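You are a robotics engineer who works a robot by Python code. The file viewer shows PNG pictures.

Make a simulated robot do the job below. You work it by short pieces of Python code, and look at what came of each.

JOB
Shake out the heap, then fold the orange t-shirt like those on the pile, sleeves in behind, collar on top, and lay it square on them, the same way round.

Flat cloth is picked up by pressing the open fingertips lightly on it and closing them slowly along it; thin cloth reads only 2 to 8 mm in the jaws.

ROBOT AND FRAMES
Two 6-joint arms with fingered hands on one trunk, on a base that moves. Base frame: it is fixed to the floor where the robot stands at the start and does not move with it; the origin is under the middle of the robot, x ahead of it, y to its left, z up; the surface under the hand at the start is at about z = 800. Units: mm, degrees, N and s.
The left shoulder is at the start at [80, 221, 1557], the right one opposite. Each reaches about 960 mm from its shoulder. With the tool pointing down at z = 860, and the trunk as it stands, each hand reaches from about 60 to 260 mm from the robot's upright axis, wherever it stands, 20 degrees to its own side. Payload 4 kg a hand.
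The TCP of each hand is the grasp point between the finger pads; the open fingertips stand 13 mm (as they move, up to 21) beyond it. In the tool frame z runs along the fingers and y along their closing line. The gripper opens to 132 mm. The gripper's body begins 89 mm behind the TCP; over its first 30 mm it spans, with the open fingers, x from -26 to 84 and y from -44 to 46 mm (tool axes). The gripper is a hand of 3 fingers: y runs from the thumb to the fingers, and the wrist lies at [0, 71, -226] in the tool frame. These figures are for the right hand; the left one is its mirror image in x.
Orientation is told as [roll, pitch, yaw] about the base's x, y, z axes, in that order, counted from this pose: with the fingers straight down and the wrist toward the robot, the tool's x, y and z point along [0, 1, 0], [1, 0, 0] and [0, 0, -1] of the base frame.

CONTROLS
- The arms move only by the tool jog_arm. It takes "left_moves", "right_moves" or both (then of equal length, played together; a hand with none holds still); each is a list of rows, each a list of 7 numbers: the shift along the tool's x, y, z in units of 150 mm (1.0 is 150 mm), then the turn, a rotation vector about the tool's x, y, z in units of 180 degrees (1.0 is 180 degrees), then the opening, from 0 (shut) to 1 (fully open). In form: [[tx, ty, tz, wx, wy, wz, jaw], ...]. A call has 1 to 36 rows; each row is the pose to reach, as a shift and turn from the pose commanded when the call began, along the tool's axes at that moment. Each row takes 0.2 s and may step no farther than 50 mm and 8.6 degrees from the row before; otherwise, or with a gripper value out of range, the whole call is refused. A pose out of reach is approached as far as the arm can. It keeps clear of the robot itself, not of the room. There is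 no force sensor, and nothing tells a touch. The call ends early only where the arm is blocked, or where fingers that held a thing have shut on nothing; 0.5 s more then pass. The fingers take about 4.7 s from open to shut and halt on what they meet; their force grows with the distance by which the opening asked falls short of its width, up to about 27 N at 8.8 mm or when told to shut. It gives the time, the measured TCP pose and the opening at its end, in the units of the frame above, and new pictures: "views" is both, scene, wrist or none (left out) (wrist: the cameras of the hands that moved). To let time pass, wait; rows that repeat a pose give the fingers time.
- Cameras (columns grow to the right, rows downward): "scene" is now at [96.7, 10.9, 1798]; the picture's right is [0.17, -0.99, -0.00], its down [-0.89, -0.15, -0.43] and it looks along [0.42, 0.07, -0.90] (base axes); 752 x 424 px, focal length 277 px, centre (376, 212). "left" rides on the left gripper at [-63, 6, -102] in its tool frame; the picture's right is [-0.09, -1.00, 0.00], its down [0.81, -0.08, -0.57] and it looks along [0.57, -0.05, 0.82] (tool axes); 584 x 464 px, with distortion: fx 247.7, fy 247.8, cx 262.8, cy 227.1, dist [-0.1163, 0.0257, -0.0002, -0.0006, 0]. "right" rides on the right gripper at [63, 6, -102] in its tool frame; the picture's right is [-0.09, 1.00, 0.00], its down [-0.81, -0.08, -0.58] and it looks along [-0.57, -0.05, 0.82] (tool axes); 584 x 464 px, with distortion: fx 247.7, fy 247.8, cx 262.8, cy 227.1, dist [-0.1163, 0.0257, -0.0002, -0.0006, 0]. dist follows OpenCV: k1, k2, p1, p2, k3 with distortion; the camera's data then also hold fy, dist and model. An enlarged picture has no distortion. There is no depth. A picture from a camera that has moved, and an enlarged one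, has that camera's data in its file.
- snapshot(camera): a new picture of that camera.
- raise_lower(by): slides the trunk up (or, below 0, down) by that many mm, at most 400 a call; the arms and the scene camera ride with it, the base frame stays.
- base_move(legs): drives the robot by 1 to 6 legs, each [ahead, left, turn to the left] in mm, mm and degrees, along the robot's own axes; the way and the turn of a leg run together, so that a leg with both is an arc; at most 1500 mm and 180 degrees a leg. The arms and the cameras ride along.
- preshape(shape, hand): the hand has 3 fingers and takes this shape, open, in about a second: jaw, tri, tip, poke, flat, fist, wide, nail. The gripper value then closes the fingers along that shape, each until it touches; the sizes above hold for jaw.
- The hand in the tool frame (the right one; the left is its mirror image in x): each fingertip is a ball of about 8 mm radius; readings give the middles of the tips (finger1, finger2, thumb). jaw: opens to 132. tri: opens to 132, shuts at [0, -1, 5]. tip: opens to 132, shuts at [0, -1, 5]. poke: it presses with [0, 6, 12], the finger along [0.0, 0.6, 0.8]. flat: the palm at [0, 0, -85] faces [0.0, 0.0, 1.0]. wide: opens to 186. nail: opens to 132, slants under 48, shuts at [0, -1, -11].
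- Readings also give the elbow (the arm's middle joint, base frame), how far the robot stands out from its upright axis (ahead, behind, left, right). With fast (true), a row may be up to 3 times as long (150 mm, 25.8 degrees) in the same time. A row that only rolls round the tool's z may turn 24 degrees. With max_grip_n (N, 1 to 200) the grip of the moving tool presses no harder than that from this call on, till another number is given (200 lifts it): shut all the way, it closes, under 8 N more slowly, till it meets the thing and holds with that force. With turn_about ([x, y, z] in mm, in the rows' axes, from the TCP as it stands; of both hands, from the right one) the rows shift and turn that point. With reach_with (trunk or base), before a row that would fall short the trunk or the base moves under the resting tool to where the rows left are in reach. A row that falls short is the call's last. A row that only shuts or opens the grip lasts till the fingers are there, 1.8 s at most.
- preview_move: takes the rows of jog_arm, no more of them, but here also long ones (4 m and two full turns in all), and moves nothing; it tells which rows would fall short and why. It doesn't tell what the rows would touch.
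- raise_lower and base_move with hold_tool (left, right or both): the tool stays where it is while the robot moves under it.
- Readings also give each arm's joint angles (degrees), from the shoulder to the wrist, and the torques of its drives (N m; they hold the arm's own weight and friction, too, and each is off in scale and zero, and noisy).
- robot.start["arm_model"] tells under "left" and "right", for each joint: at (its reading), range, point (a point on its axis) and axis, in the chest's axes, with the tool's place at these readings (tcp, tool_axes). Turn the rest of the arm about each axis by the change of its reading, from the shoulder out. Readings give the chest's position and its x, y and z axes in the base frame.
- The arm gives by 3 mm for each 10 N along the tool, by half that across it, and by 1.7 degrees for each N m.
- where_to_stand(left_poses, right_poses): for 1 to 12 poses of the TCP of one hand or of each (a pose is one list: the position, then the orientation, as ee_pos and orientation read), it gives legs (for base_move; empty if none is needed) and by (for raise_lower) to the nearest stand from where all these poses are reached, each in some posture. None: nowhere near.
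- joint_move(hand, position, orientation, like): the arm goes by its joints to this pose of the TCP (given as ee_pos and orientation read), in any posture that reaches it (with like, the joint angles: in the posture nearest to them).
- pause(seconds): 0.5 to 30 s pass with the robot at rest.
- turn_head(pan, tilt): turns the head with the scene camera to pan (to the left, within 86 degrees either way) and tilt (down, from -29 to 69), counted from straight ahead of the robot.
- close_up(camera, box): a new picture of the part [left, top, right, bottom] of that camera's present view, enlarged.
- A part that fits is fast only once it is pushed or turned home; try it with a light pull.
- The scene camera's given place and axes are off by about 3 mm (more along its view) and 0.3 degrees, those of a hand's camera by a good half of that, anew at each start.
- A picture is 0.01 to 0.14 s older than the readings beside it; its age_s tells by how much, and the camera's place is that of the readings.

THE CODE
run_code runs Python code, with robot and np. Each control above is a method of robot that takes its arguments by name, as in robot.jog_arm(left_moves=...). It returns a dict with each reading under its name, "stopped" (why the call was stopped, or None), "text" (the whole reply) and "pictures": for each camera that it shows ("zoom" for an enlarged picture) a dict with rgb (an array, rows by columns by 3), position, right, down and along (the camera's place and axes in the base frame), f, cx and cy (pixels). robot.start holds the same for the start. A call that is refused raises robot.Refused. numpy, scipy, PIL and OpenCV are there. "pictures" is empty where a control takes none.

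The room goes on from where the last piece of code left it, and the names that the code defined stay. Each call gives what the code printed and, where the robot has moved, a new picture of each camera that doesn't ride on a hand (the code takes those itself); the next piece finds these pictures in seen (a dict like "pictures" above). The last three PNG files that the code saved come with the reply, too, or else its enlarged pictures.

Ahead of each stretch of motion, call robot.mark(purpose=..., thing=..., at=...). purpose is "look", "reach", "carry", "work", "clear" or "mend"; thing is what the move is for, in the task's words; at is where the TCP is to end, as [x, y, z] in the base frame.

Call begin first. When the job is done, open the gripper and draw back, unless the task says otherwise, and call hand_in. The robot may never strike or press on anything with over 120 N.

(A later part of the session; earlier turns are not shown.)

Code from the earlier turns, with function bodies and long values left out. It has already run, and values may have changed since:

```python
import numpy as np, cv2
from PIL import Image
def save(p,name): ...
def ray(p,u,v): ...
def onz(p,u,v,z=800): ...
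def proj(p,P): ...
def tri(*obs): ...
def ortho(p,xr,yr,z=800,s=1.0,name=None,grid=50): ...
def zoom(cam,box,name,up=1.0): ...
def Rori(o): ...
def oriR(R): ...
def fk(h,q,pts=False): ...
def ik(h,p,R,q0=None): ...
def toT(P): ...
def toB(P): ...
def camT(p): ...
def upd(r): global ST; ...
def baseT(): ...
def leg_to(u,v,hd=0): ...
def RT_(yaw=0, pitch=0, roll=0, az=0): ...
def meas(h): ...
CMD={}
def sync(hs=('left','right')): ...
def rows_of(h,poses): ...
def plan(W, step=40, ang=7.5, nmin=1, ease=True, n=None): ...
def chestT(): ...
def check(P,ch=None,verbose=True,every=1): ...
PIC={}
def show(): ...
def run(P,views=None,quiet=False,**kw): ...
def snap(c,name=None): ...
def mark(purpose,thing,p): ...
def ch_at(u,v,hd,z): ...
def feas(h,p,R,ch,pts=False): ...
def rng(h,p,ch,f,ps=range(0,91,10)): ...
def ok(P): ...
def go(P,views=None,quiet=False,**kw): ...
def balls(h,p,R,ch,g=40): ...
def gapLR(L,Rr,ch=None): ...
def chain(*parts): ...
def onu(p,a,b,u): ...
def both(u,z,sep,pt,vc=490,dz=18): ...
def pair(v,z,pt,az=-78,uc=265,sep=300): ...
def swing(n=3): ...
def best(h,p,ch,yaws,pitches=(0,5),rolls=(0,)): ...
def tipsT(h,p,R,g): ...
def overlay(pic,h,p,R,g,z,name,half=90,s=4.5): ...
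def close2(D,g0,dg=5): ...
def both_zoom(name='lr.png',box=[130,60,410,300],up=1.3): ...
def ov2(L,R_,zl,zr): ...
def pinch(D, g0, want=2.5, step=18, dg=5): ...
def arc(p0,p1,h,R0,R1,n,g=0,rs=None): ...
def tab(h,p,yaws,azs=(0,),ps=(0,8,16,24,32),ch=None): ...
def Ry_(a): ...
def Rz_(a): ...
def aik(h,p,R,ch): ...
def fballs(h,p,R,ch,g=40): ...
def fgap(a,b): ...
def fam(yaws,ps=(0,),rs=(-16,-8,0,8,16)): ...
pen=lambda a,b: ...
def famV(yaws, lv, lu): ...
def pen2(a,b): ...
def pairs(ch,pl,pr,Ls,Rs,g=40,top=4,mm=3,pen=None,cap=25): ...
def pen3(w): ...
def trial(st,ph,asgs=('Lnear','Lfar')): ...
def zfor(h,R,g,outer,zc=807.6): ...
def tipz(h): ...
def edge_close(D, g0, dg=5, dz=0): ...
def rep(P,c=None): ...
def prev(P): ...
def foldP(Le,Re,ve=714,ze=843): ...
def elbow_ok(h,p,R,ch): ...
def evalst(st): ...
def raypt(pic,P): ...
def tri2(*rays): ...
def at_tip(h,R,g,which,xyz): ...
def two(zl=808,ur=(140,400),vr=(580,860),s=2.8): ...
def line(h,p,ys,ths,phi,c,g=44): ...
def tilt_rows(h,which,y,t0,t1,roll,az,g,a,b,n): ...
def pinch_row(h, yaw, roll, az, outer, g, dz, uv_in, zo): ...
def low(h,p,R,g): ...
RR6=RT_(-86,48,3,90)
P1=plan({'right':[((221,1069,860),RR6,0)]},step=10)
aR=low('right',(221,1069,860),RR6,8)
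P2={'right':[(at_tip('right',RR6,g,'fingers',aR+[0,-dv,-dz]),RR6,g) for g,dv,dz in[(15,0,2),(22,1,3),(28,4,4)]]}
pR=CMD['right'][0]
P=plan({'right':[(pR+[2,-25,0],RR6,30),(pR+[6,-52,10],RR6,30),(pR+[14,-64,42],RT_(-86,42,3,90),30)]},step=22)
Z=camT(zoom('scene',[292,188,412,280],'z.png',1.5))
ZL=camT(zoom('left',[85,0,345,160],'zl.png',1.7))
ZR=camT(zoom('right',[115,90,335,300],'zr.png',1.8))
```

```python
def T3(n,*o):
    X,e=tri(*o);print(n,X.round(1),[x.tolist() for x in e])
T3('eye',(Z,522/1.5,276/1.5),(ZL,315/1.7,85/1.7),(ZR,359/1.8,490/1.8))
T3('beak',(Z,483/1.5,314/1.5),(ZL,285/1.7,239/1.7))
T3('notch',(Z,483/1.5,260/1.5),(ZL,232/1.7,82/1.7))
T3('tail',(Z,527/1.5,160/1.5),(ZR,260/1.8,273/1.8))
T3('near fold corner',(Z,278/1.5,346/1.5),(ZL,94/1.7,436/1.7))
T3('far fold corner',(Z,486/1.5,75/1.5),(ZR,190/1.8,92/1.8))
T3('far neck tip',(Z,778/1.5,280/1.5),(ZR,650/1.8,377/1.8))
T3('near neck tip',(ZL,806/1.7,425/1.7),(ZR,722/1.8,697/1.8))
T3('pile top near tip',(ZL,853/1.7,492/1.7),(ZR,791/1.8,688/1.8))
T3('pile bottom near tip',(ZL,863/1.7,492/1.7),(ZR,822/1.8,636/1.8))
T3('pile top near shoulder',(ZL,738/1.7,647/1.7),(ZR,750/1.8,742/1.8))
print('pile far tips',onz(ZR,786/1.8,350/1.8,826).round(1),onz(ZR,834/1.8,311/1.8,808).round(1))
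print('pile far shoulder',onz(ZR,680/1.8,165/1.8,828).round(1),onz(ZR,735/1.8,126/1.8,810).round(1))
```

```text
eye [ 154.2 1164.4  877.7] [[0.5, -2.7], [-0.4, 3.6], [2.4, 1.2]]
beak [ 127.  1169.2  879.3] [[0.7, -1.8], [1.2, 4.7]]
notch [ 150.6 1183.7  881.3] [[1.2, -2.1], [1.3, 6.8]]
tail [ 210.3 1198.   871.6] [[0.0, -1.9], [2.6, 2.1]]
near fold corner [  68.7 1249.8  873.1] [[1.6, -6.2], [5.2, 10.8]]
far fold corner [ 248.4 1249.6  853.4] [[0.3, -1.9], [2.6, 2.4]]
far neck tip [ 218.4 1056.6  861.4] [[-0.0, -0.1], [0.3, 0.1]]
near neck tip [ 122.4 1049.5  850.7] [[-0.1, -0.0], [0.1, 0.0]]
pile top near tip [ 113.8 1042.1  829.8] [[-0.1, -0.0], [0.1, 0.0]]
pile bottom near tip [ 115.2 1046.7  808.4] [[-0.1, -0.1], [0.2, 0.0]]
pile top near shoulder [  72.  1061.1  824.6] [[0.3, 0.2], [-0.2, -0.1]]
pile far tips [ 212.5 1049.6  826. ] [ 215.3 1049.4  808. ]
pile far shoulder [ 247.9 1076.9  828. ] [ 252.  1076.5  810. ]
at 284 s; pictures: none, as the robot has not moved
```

```python
RP=RT_(-90,42,0,90)
RLrest=RT_(65,22,az=55)
P=plan({'left':[((15,1100,965),RT_(90,26,-8,85),33),((-10,1200,972),RT_(78,24,-4,70),33),((-20,1285,970),RLrest,33)],
        'right':[((222,1030,935),RP,20),((190,1130,935),RP,8),((150,1206,912),RP,4)]},step=38)
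rep(P);print(prev(P))
c=chestT()
for u in(195,150,105):
    b=fballs('right',(u,1206,871),RP,c,4);print(u,round(b[2]),b[3].round(),round(fgap(fballs('left',(-20,1285,970),RLrest,c,33),b)))
print(elbow_ok('left',(-20,1285,970),RLrest,c),aik('left',(-20,1285,970),RLrest,c))
```

```text
n 9 gap [87, 105, 123, 134, 131, 124, 118, 114, 111]
 marginL [23, 18, 14, 12, 11, 6, -1, -6, -8]
 marginR [47, 49, 53, 53, 55, 58, 61, 59, 56]
left hand would fall short: row 7, 8, 9 (row 7: the arm would meet the robot's body; short by 36.0 mm and 5.0 degrees; the last pose is in reach with 
195 41 [-34.   8.   0.  63. 103. -37.  68.] 163
150 46 [-39.   4.   0.  68. 105. -31.  68.] 132
105 50 [-46.   0.   0.  72. 109. -25.  65.] 106
(169, -12) (array([  30.62152961,  -21.48219559,    0.        ,  128.05315743,
          9.26030276, -123.44187474,   16.88386807]), 0, (array([-191.58313228, 1091.75876192, 1506.24008   ]), array([-255.81047158, 1013.71479719, 1143.16127209]), array([ -41.48912983, 1275.7240939 , 1205.23276994])))
at 284 s; pictures: scene
```

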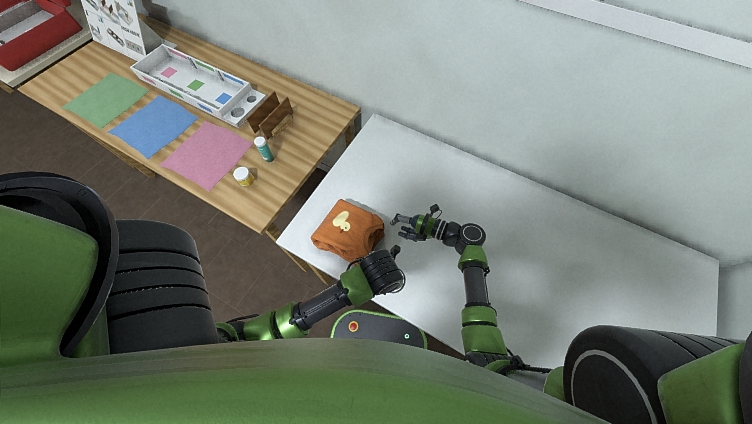

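```python
for pl,Rl in[((0,1000,935),RT_(95,24,-4,90)),((-15,1020,930),RT_(90,24,-4,90)),((-30,1060,930),RT_(85,28,-4,85)),((20,1335,990),RT_(85,25,-4,80))]:
    P=plan({'left':[((np.array(CMD['left'][0])+pl)/2,Rl,33),(pl,Rl,33)],'right':[((205,1080,938),RP,12),((150,1206,912),RP,4)]},step=38)
    print(pl,[round(fgap(fballs('left',pl,Rl,c,33),fballs('right',(u,1206,871),RP,c,4))) for u in(150,105)],aik('left',pl,Rl,c)[2][2].round(),prev(P))
```

```text
(0, 1000, 935) [-5, -28] [ -22.  973. 1169.] every row is in reach
(-15, 1020, 930) [15, -16] [ -31.  993. 1164.] every row is in reach
(-30, 1060, 930) [42, 0] [ -50. 1018. 1162.] every row is in reach
(20, 1335, 990) [135, 100] [  -8. 1308. 1223.] left hand would fall short: row 8, 9 (row 8: joint 5 at its end (1 is at the shoulder); short by 33.0 mm and 0.0 degrees; the last pose is in reach wi
at 284 s; pictures: scene
```

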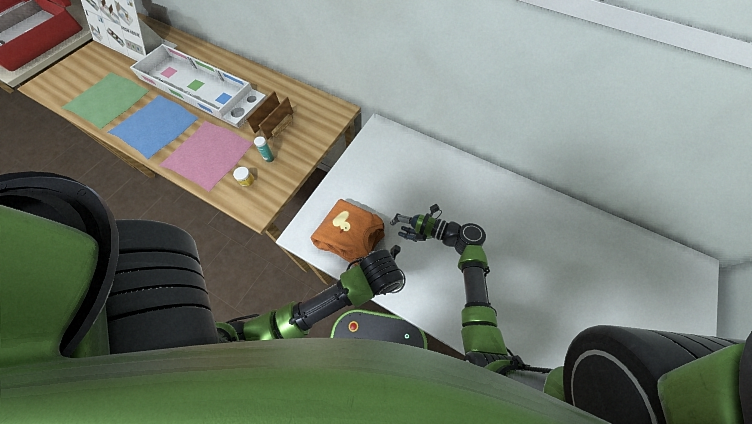

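```python
for pl,Rl in[((20,1320,965),RT_(95,36,-4,80)),((25,1300,950),RT_(100,25,-4,85)),((25,1330,960),RT_(100,30,-4,75))]:
    P=plan({'left':[((20,1150,958),RT_(98,28,-5,88),33),(pl,Rl,33)],'right':[((205,1070,938),RP,12),((150,1206,912),RP,4)]},step=40)
    print(pl,[round(fgap(fballs('left',pl,Rl,c,33),fballs('right',(u,1206,871),RP,c,4))) for u in(150,105)],aik('left',pl,Rl,c)[0].round(),aik('left',pl,Rl,c)[2][2].round(),prev(P));rep(P)
```

```text
(20, 1320, 965) [109, 69] [ 24. -23.   0. 126.  13. -97.  49.] [ -27. 1250. 1186.] left hand would fall short: row 7, 8 (row 7: the arm would meet the robot's body; short by 32.0 mm and 2.0 degrees; the last pose is in reach with the
n 8 gap [83, 95, 107, 111, 107, 103, 100, 99]
 marginL [24, 19, 16, 15, 16, 17, 18, 18]
 marginR [48, 52, 53, 53, 55, 59, 60, 56]
(25, 1300, 950) [94, 53] [  25.  -20.    0.  123.   20. -105.   56.] [ -12. 1270. 1182.] left hand would fall short: row 7, 8 (row 7: the arm would meet the robot's body; short by 30.0 mm and 1.0 degrees; another posture of the arm reaches
n 8 gap [84, 96, 107, 112, 107, 99, 92, 89]
 marginL [24, 19, 16, 15, 16, 16, 12, 10]
 marginR [47, 51, 53, 53, 55, 59, 60, 56]
(25, 1330, 960) [106, 68] [  31.  -20.    0.  123.   21. -102.   48.] [ -34. 1287. 1185.] left hand would fall short: row 7, 8, 9 (row 7: the arm would meet the robot's body; short by 31.0 mm and 1.0 degrees; another posture of the arm reac
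n 9 gap [82, 93, 104, 112, 112, 111, 111, 107, 100]
 marginL [24, 20, 17, 15, 16, 17, 17, 14, 13]
 marginR [47, 51, 53, 53, 54, 56, 60, 60, 56]
at 284 s; pictures: scene
```

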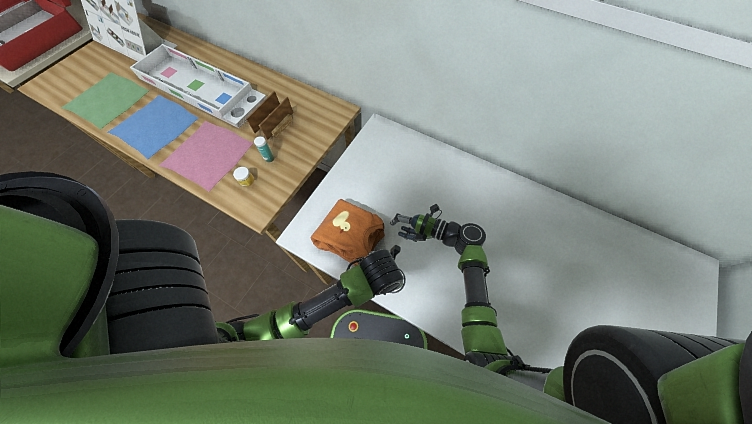

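```python
RP=RT_(-58,42,0,122)
pl,Rl=(-30,1060,930),RT_(85,28,-4,85)
mark('work','folded orange t-shirt',(132,1208,874))
P=plan({'left':[((5,1035,937),RT_(90,29,-5,88),33),((-25,1057,931),Rl,33),(pl,Rl,33),(pl,Rl,33)],
        'right':[((212,1075,936),RT_(-76,42,2,104),18),((148,1188,930),RP,6),((133,1207,908),RP,3),((132,1208,880),RP,3)]},step=34)
rep(P)
go(P,views='wrist');print(tipz('right'))
Z=camT(zoom('scene',[292,188,412,280],'z.png',1.5))
```

```text
n 9 gap [82, 95, 106, 111, 115, 113, 103, 94, 92]
 marginL [25, 22, 21, 20, 19, 19, 18, 18, 18]
 marginR [45, 45, 44, 44, 44, 43, 43, 35, 29]
left [ -30.2 1061.3  929.7] cmd-meas [ 0.2 -1.3  0.3] gap 32.1 tips [[-12.5, 24.9, 5.1], [12.4, 24.3, 5.2], [-0.3, -25.9, 3.8]] q [-48.6, -35.6, 0.0, 129.1, 9.8, -85.3, 112.2] tq [-0.94, -3.38, -0.82, 8.03, 0.05, -0.04, 0.11]
right [ 131.8 1209.1  879.8] cmd-meas [ 0.2 -1.1  0.2] gap 4.8 tips [[12.0, 6.8, 4.7], [-12.2, 6.7, 3.9], [-0.2, -6.0, 1.9]] q [-32.3, 16.5, 0.0, 52.8, 89.5, -67.9, 71.0] tq [-1.13, 12.29, 0.21, 5.87, 0.7, -0.19, -0.04]
base [-186.2  859.4   20.2] chest z 1505.8 t 286.5
[871.7, 872.5, 882.4]
at 287 s; pictures: scene, z.png
```

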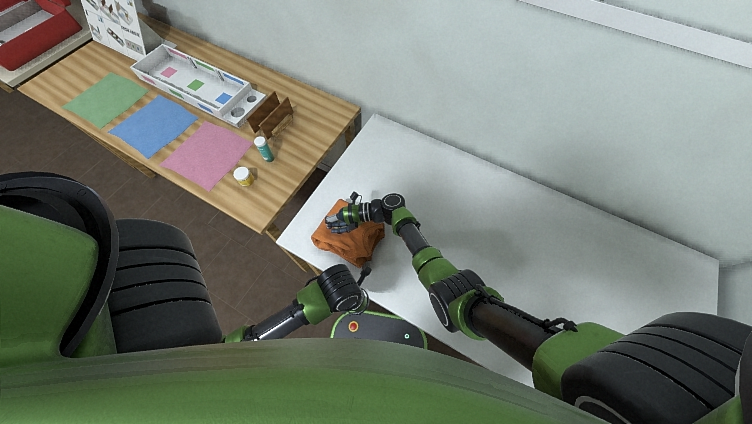

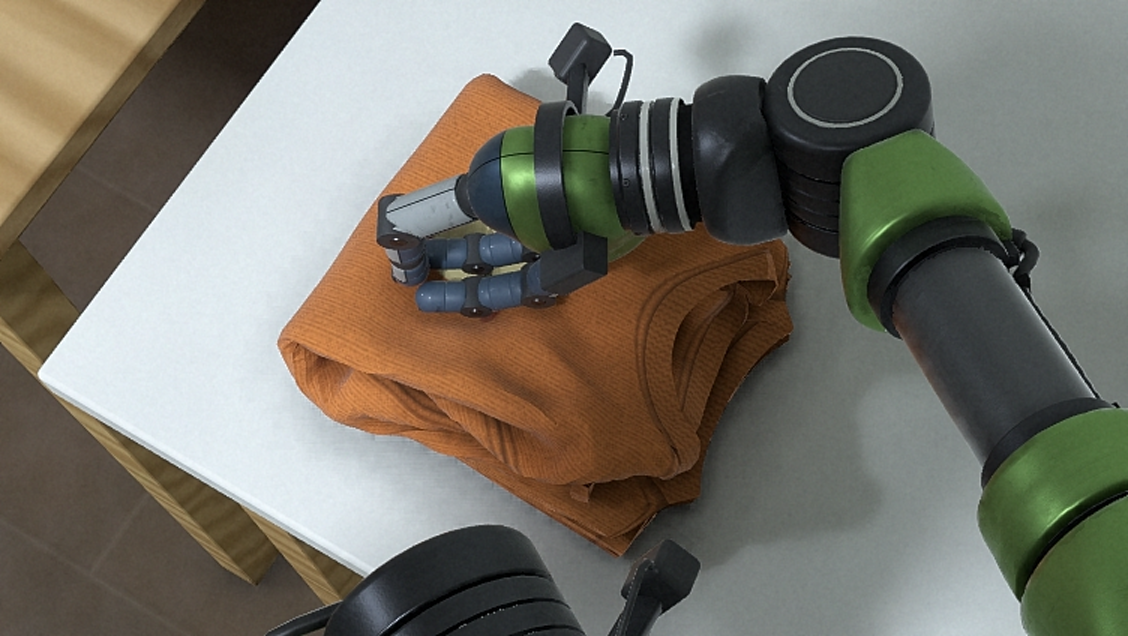

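```python
go(plan({'right':[((132,1208,868),RP,3)]},step=6))
print(tipz('right'))
P=plan({'right':[((128,1209,900),RP,3),((100,1216,912),RP,3)]},step=22)
go(P,views='wrist',quiet=True)
Z=camT(zoom('scene',[292,188,412,280],'z.png',1.5))
ZR=camT(zoom('right',[100,0,500,320],'zr.png',1.8))
PIC['left']=snap('left');Image.fromarray(cv2.resize(PIC['left']['rgb'],None,fx=1.6,fy=1.6,interpolation=cv2.INTER_CUBIC)).save('l.png')
```

```text
left [ -30.3 1061.2  929.7] cmd-meas [ 0.3 -1.2  0.3] gap 32.1 tips [[-12.5, 24.9, 5.1], [12.4, 24.3, 5.2], [-0.3, -25.9, 3.8]] q [-48.6, -35.6, 0.0, 129.1, 9.8, -85.3, 112.1] tq [-0.89, -3.44, -0.83, 7.68, 0.18, 0.0, 0.01]
right [ 132.3 1209.2  869.1] cmd-meas [-0.3 -1.2 -1.1] gap 3.0 tips [[12.2, 7.5, 4.6], [-12.2, 6.7, 3.9], [-0.4, -11.1, 4.3]] q [-32.2, 18.0, 0.0, 48.6, 90.6, -68.0, 68.1] tq [-0.19, 11.84, 0.52, 4.75, 0.07, 0.04, -0.04]
base [-186.2  859.4   20.2] chest z 1505.9 t 291.5
[860.6, 861.8, 873.3]
at 293 s; pictures: scene, z.png, zr.png, l.png
```

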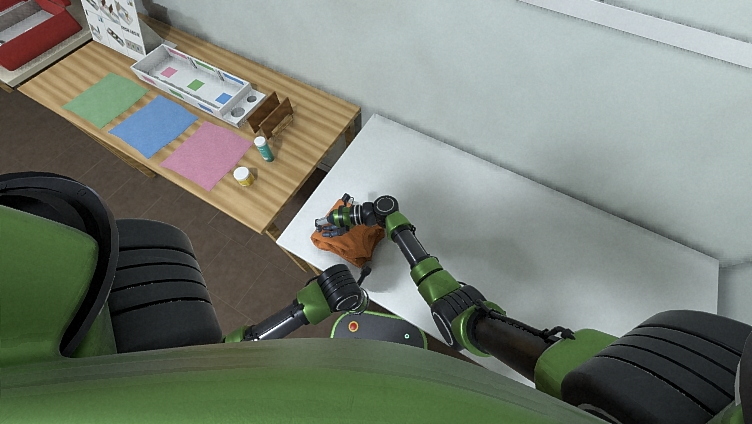

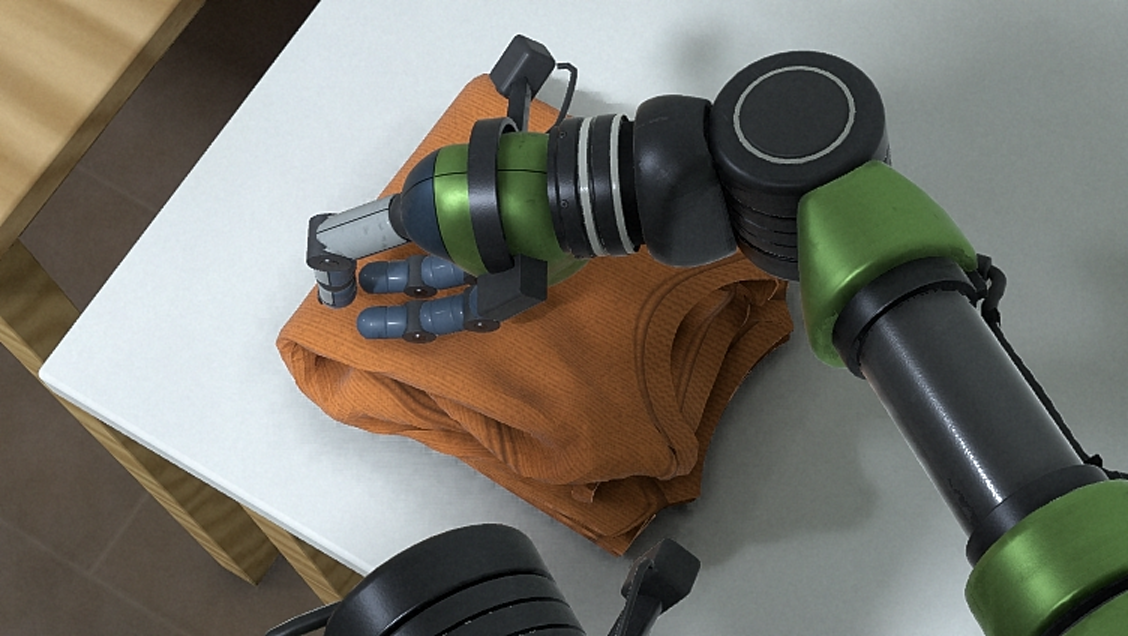

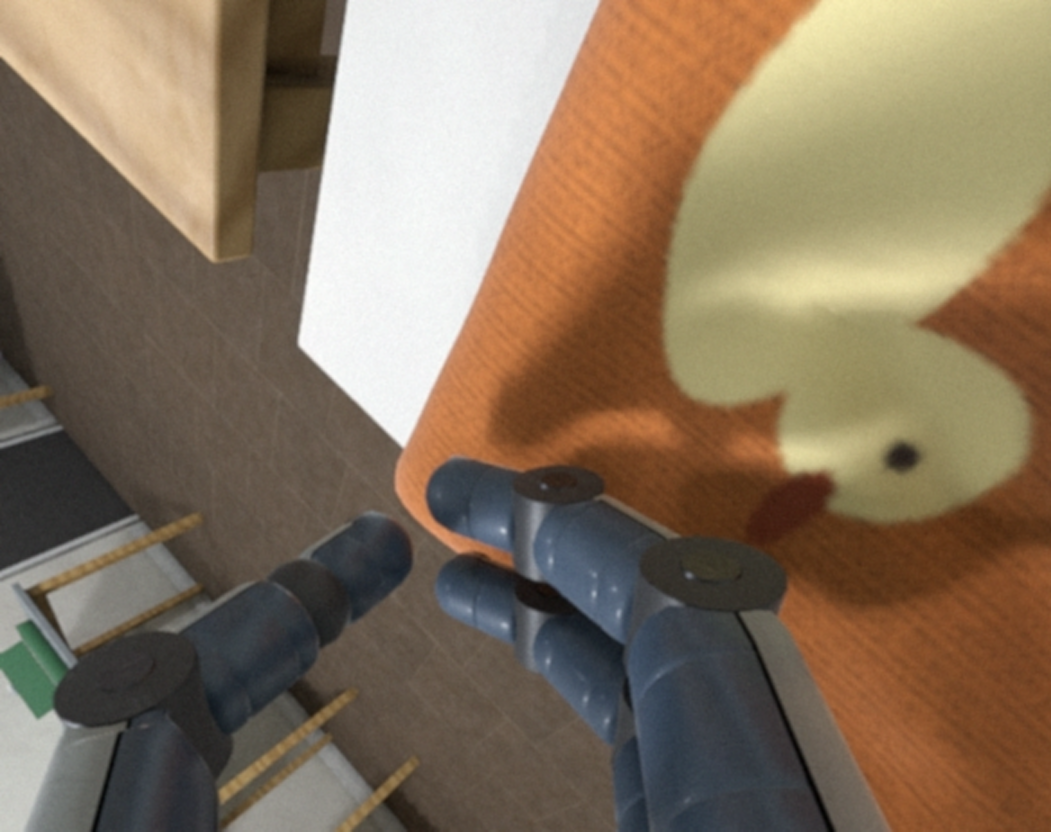

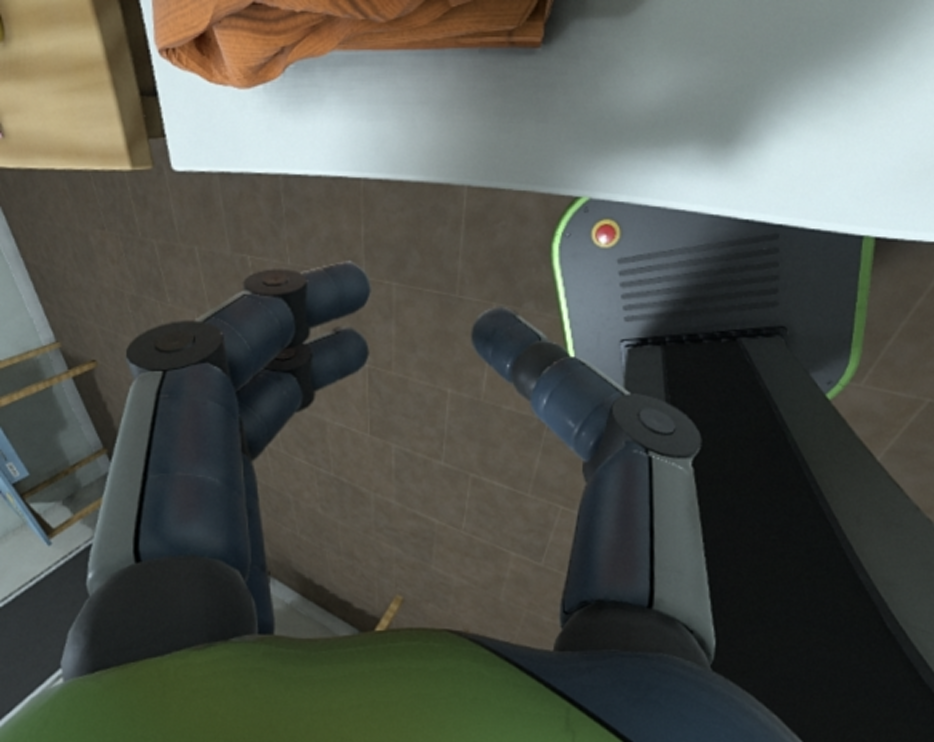

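```python
print(ZR['position'])
for z in(860,865,870,875,880):
    print(z,'eye',onz(ZR,902/1.8,456/1.8,z).round(1),'notch',onz(ZR,785/1.8,393/1.8,z).round(1),'beak',onz(ZR,752/1.8,538/1.8,z).round(1))
```

```text
[ 191.61210738 1187.96940209  984.        ]
860 eye [ 151.2 1167.2  860. ] notch [ 147.7 1189.1  860. ] beak [ 121.8 1171.8  860. ]
865 eye [ 152.9 1168.1  865. ] notch [ 149.5 1189.1  865. ] beak [ 124.7 1172.5  865. ]
870 eye [ 154.5 1168.9  870. ] notch [ 151.2 1189.   870. ] beak [ 127.5 1173.1  870. ]
875 eye [ 156.1 1169.7  875. ] notch [ 153. 1189.  875.] beak [ 130.3 1173.8  875. ]
880 eye [ 157.7 1170.6  880. ] notch [ 154.8 1188.9  880. ] beak [ 133.1 1174.4  880. ]
at 293 s; pictures: none, as the robot has not moved
```

```python
def pat(u,v,z=868,up=903):
    return [(np.array([u,v,zz],float),RP,3) for zz in(up-15,z+6,z,z,z+14,up)]
seq=[(97,1222),(92,1176),(142,1166),(180,1214)]
rows=[]
for u,v in seq:
    rows+=[(np.array([u,v,905.]),RP,3)]+pat(u,v)
# keep each row under the step limit
out=[];last=CMD['right']
for r_ in rows:
    d=np.linalg.norm(r_[0]-last[0])
    if d>45: out.append(((r_[0]+last[0])/2+np.array([0,0,4]),RP,3))
    out.append(r_);last=r_
P={'right':out}
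print(len(out),min(fgap(fballs('left',*CMD['left'][:2],c,33),fballs('right',x[0],x[1],c,4)) for x in out))
go(P,quiet=True)
mark('clear','folded orange t-shirt',(330,1010,960))
P=plan({'right':[((215,1165,940),RT_(-56,40,0,115),25),((330,1010,960),RT_(-45,34,0,85),60)]},step=40)
P['left']=[CMD['left']]*len(P['right']);rep(P);del P['left']
go(P,views='wrist')
Z=camT(zoom('scene',[292,188,412,280],'z.png',1.5))
ortho(Z,(20,300),(1000,1320),z=856,s=3,name='o.png',grid=20)
Image.fromarray(cv2.resize(PIC['right']['rgb'],None,fx=1.6,fy=1.6,interpolation=cv2.INTER_CUBIC)).save('r.png')
```

```text
31 64.9446033621577
n 7 gap [113, 129, 144, 156, 166, 175, 179]
 marginL [18, 18, 18, 18, 18, 18, 18]
 marginR [33, 38, 33, 29, 24, 20, 18]
left [ -30.  1060.9  929.7] cmd-meas [-0.  -0.9  0.3] gap 32.1 tips [[-12.5, 24.9, 5.1], [12.4, 24.3, 5.2], [-0.3, -25.9, 3.8]] q [-48.6, -35.6, 0.0, 129.2, 9.8, -85.3, 112.2] tq [-0.38, -3.4, -0.4, 7.59, 0.03, 0.11, 0.05]
right [ 329.9 1010.4  960.2] cmd-meas [ 0.1 -0.4 -0.2] gap 58.8 tips [[11.8, 37.2, 5.3], [-11.8, 37.2, 4.8], [-0.3, -38.2, 3.9]] q [-1.7, 8.4, 0.0, 84.8, 66.5, -96.6, 62.6] tq [-0.84, 10.69, 0.28, 6.67, 0.85, 0.11, -0.1]
base [-186.2  859.4   20.2] chest z 1505.8 t 301.7
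at 302 s; pictures: scene, z.png, o.png, r.png
```

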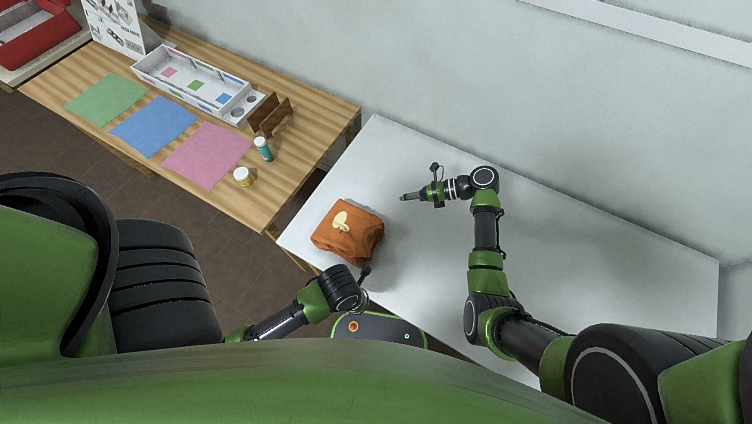

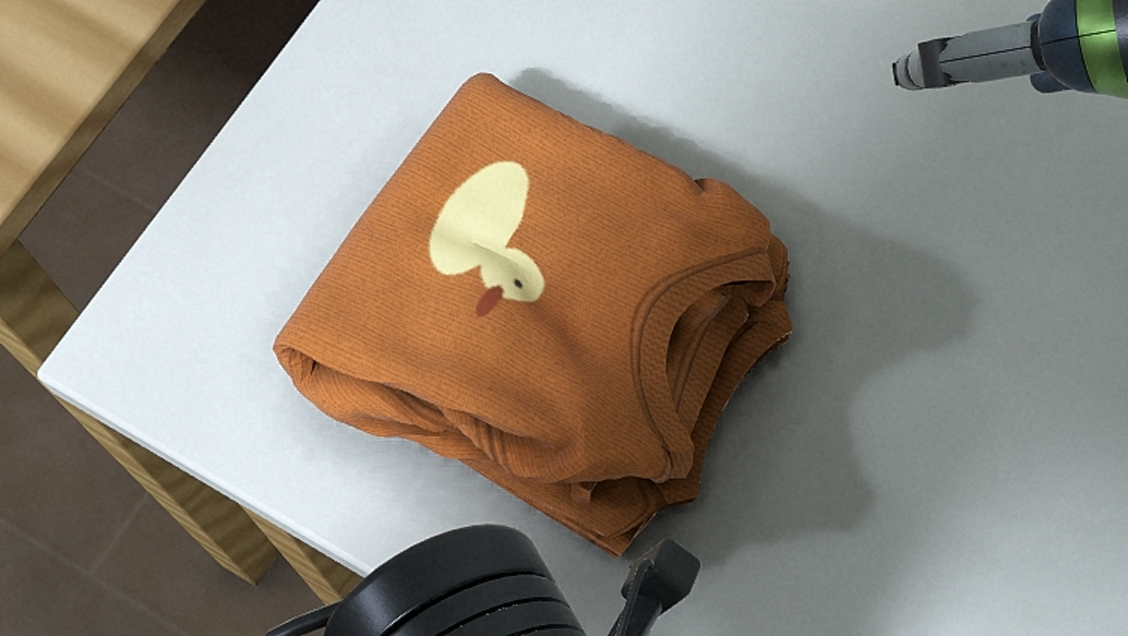

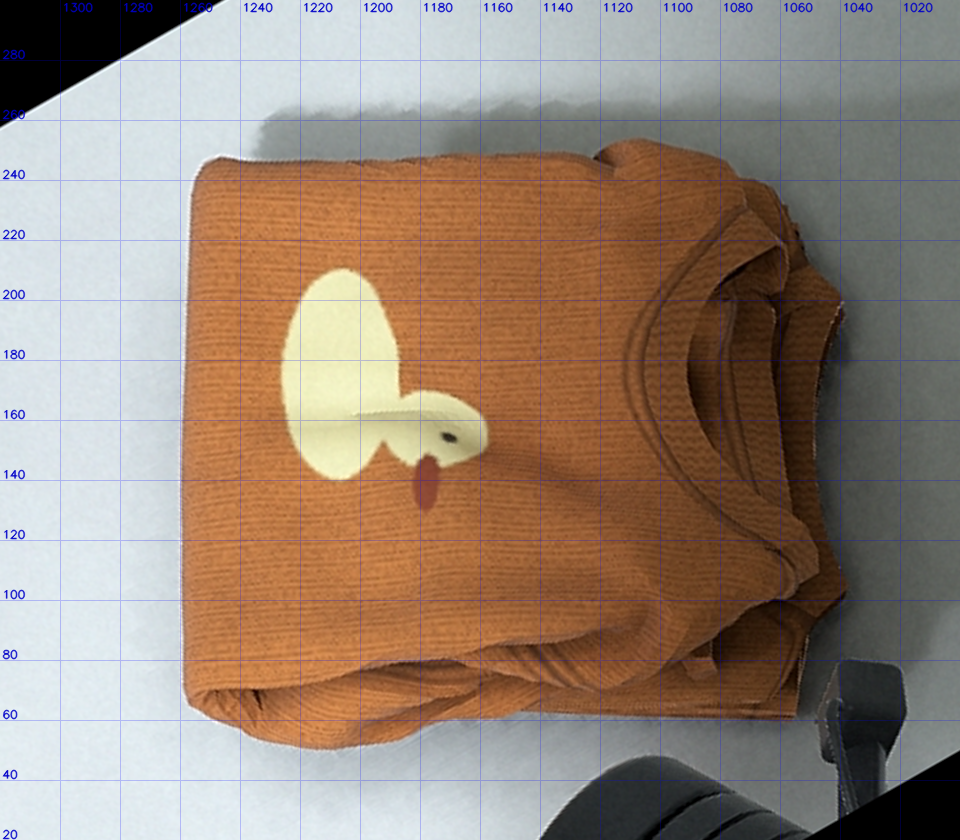

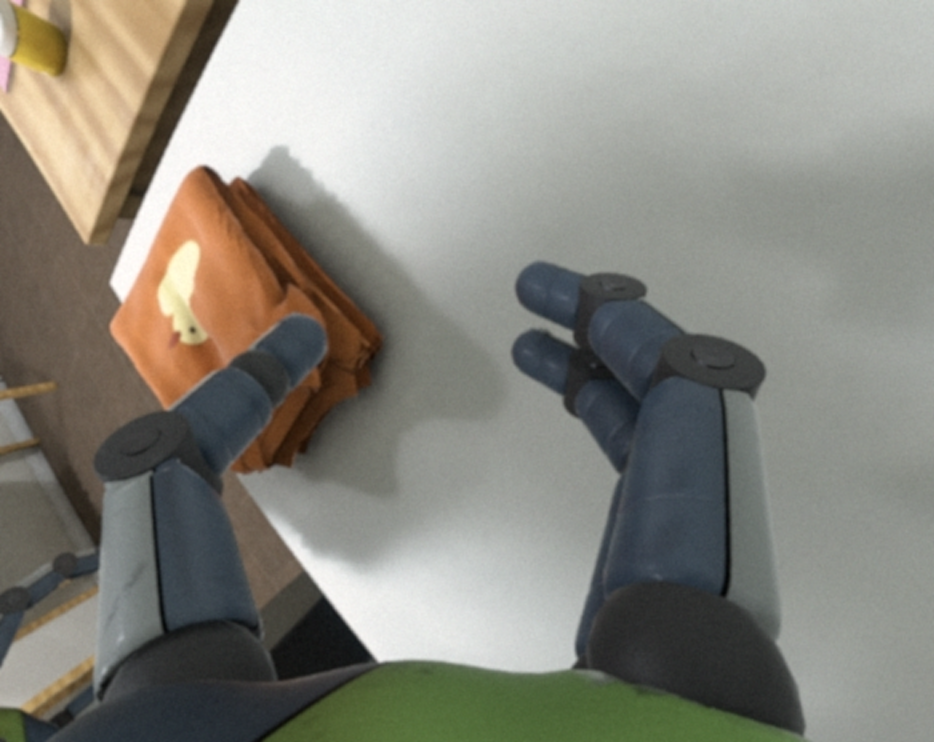

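```python
ZR=camT(zoom('right',[60,90,260,305],'zr.png',2))
ZLs=camT(zoom('left',[85,0,365,110],'zl.png',1.8))
ZS=camT(zoom('scene',[305,195,390,270],'zs.png',1.6))
print(ZR['position'])
```

```text
[ 373.16455108  985.96759471 1070.        ]
at 302 s; pictures: zr.png, zl.png, zs.png
```

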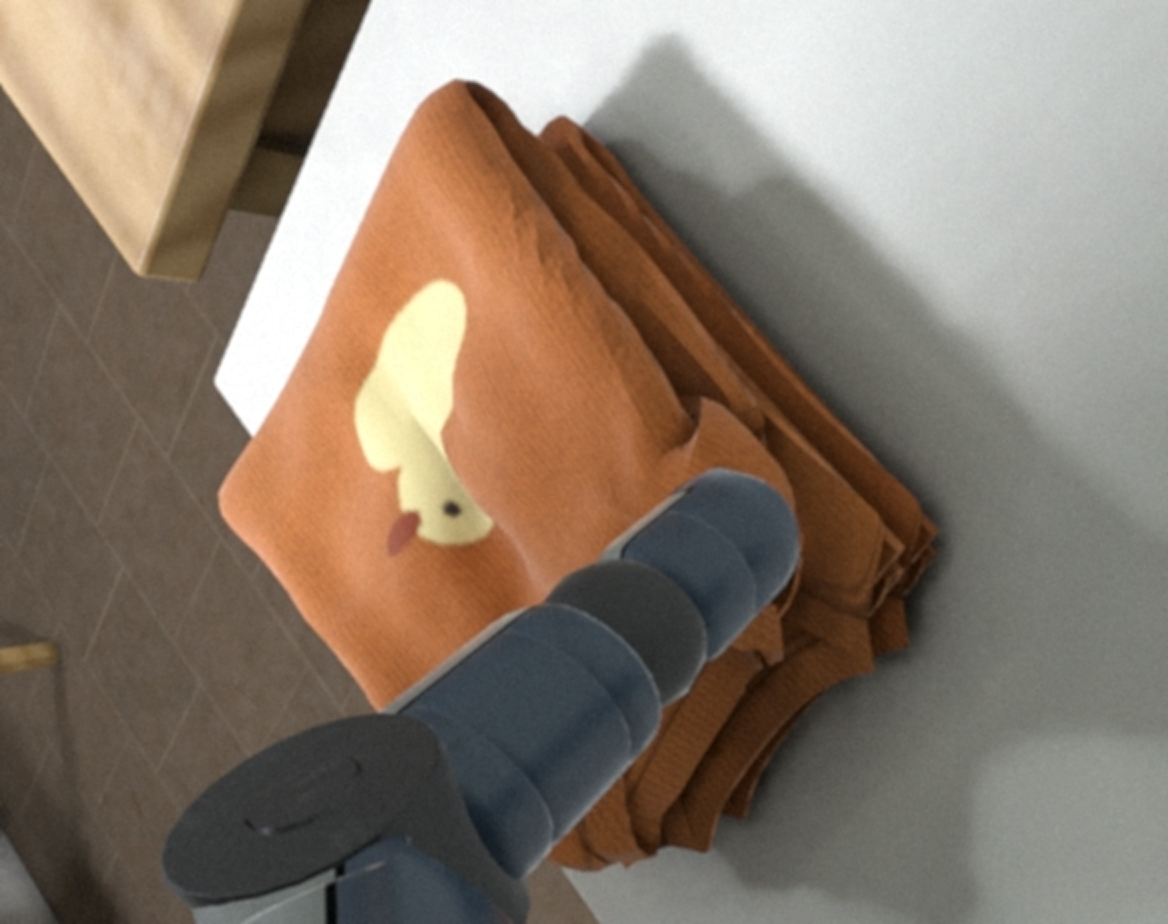

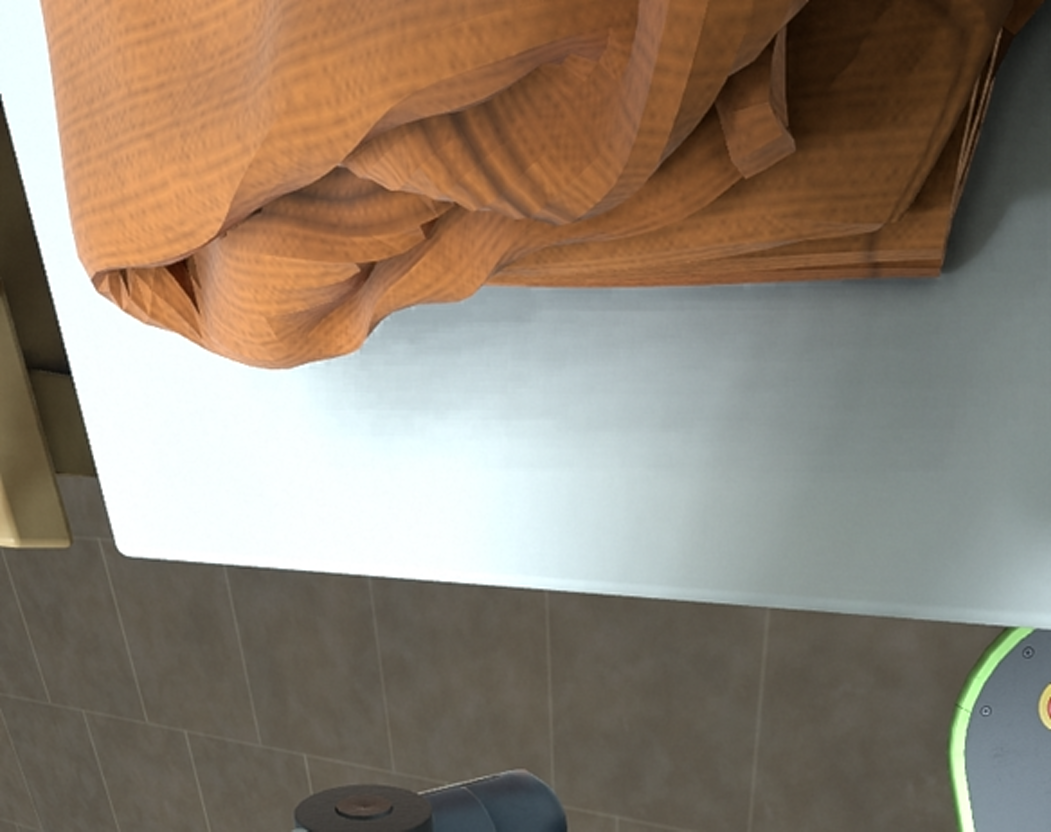

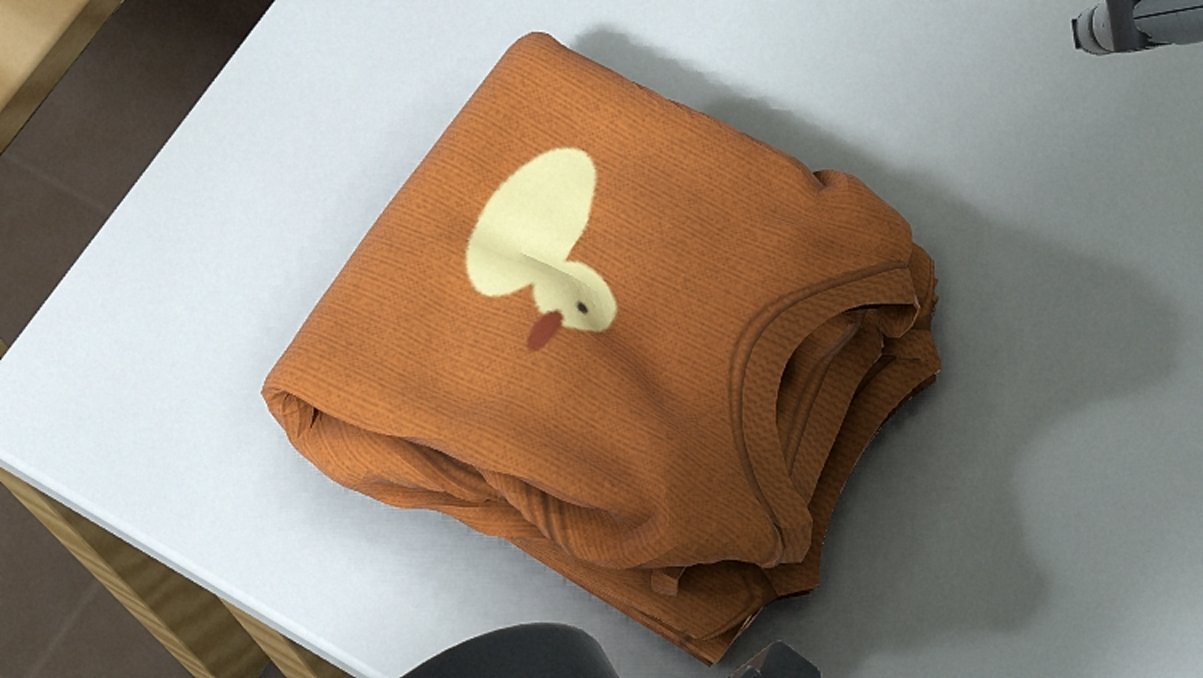

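```python
T3('eye',(ZS,582/1.6,307/1.6),(ZR,451/2,509/2))
T3('beak',(ZS,531/1.6,349/1.6),(ZR,390/2,555/2))
T3('notch',(ZS,533/1.6,285/1.6),(ZR,399/2,468/2))
T3('tail',(ZS,572/1.6,149/1.6),(ZR,445/2,280/2))
T3('near fold corner',(ZS,264/1.6,392/1.6),(ZR,221/2,500/2),(ZLs,94/1.8,280/1.8))
T3('far fold corner',(ZS,538/1.6,33/1.6),(ZR,460/2,81/2))
T3('bulge',(ZS,335/1.6,482/1.6),(ZLs,275/1.8,367/1.8))
T3('pile near corner',(ZS,711/1.6,664/1.6),(ZLs,942/1.8,273/1.8))
print('pile tips',onz(ZR,874/2,671/2,828).round(1),onz(ZR,708/2,851/2,828).round(1),onz(ZR,906/2,647/2,808).round(1),onz(ZR,747/2,815/2,808).round(1))
print('bottom shirt far fold corner',onz(ZR,560/2,118/2,812).round(1))
```

```text
eye [ 152.5 1168.9  864.9] [[-1.3, -2.0], [1.5, 1.9]]
beak [ 126.7 1174.   871.5] [[-1.0, -1.5], [1.1, 1.4]]
notch [ 149.9 1188.9  869.1] [[-1.5, -2.5], [1.9, 2.5]]
tail [ 207.2 1208.5  866.6] [[-1.9, -4.2], [3.0, 4.7]]
near fold corner [  67.4 1252.8  866.1] [[2.0, -5.6], [2.1, 1.6], [1.2, 8.5]]
far fold corner [ 247.8 1251.3  855.2] [[-0.9, -2.9], [1.9, 3.5]]
bulge [  52.8 1214.6  849.8] [[1.5, -2.5], [1.3, 4.7]]
pile near corner [  67.3 1061.6  822.7] [[0.6, -0.4], [-0.7, 1.3]]
pile tips [ 211.2 1044.7  828. ] [ 112.3 1043.4  828. ] [ 213.1 1047.4  808. ] [ 116.6 1046.9  808. ]
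bottom shirt far fold corner [ 244.  1261.6  812. ]
at 302 s; pictures: none, as the robot has not moved
```

```python
mark('clear','folded orange t-shirt',(355,960,990))
P=plan({'left':[((-32,1050,960),RT_(85,30,-4,85),120)],'right':[((355,960,990),RT_(-42,36,0,75),125)]},n=9)
rep(P)
go(P,views='scene')
Z=camT(zoom('scene',[292,188,412,280],'z.png',1.5))
```

```text
n 9 gap [179, 179, 179, 178, 178, 178, 178, 177, 177]
 marginL [18, 17, 17, 16, 16, 15, 15, 14, 14]
 marginR [18, 17, 17, 16, 15, 14, 13, 13, 12]
left [ -31.9 1050.5  960. ] cmd-meas [-0.1 -0.5  0. ] gap 119.1 tips [[-11.7, 67.3, 4.2], [11.9, 68.2, 5.7], [0.3, -69.5, 4.0]] q [-54.9, -34.5, 0.0, 133.4, 6.9, -90.5, 119.0] tq [-0.64, -2.09, -0.82, 8.06, 0.07, -0.11, 0.08]
right [354.8 960.6 989.8] cmd-meas [ 0.2 -0.6  0.2] gap 127.8 tips [[11.7, 70.0, 5.9], [-12.3, 71.7, 6.5], [-0.9, -72.6, 5.9]] q [4.9, 6.7, 0.0, 92.4, 64.6, -102.6, 58.2] tq [-0.06, 11.08, 0.13, 6.99, 0.85, 0.11, -0.12]
base [-186.2  859.4   20.2] chest z 1505.8 t 304.1
at 304 s; pictures: scene, z.png
```

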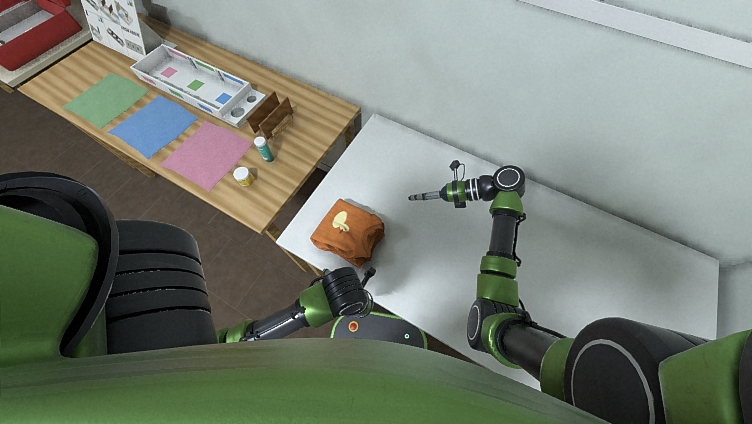

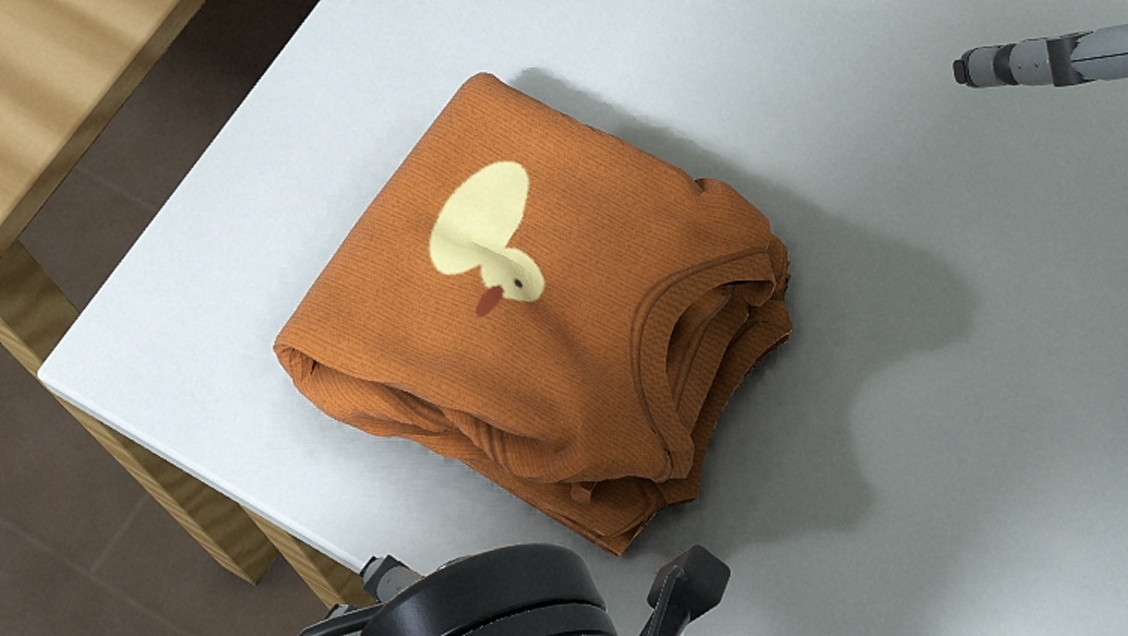

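Request:
hand_in()

```text
Handed in.
```

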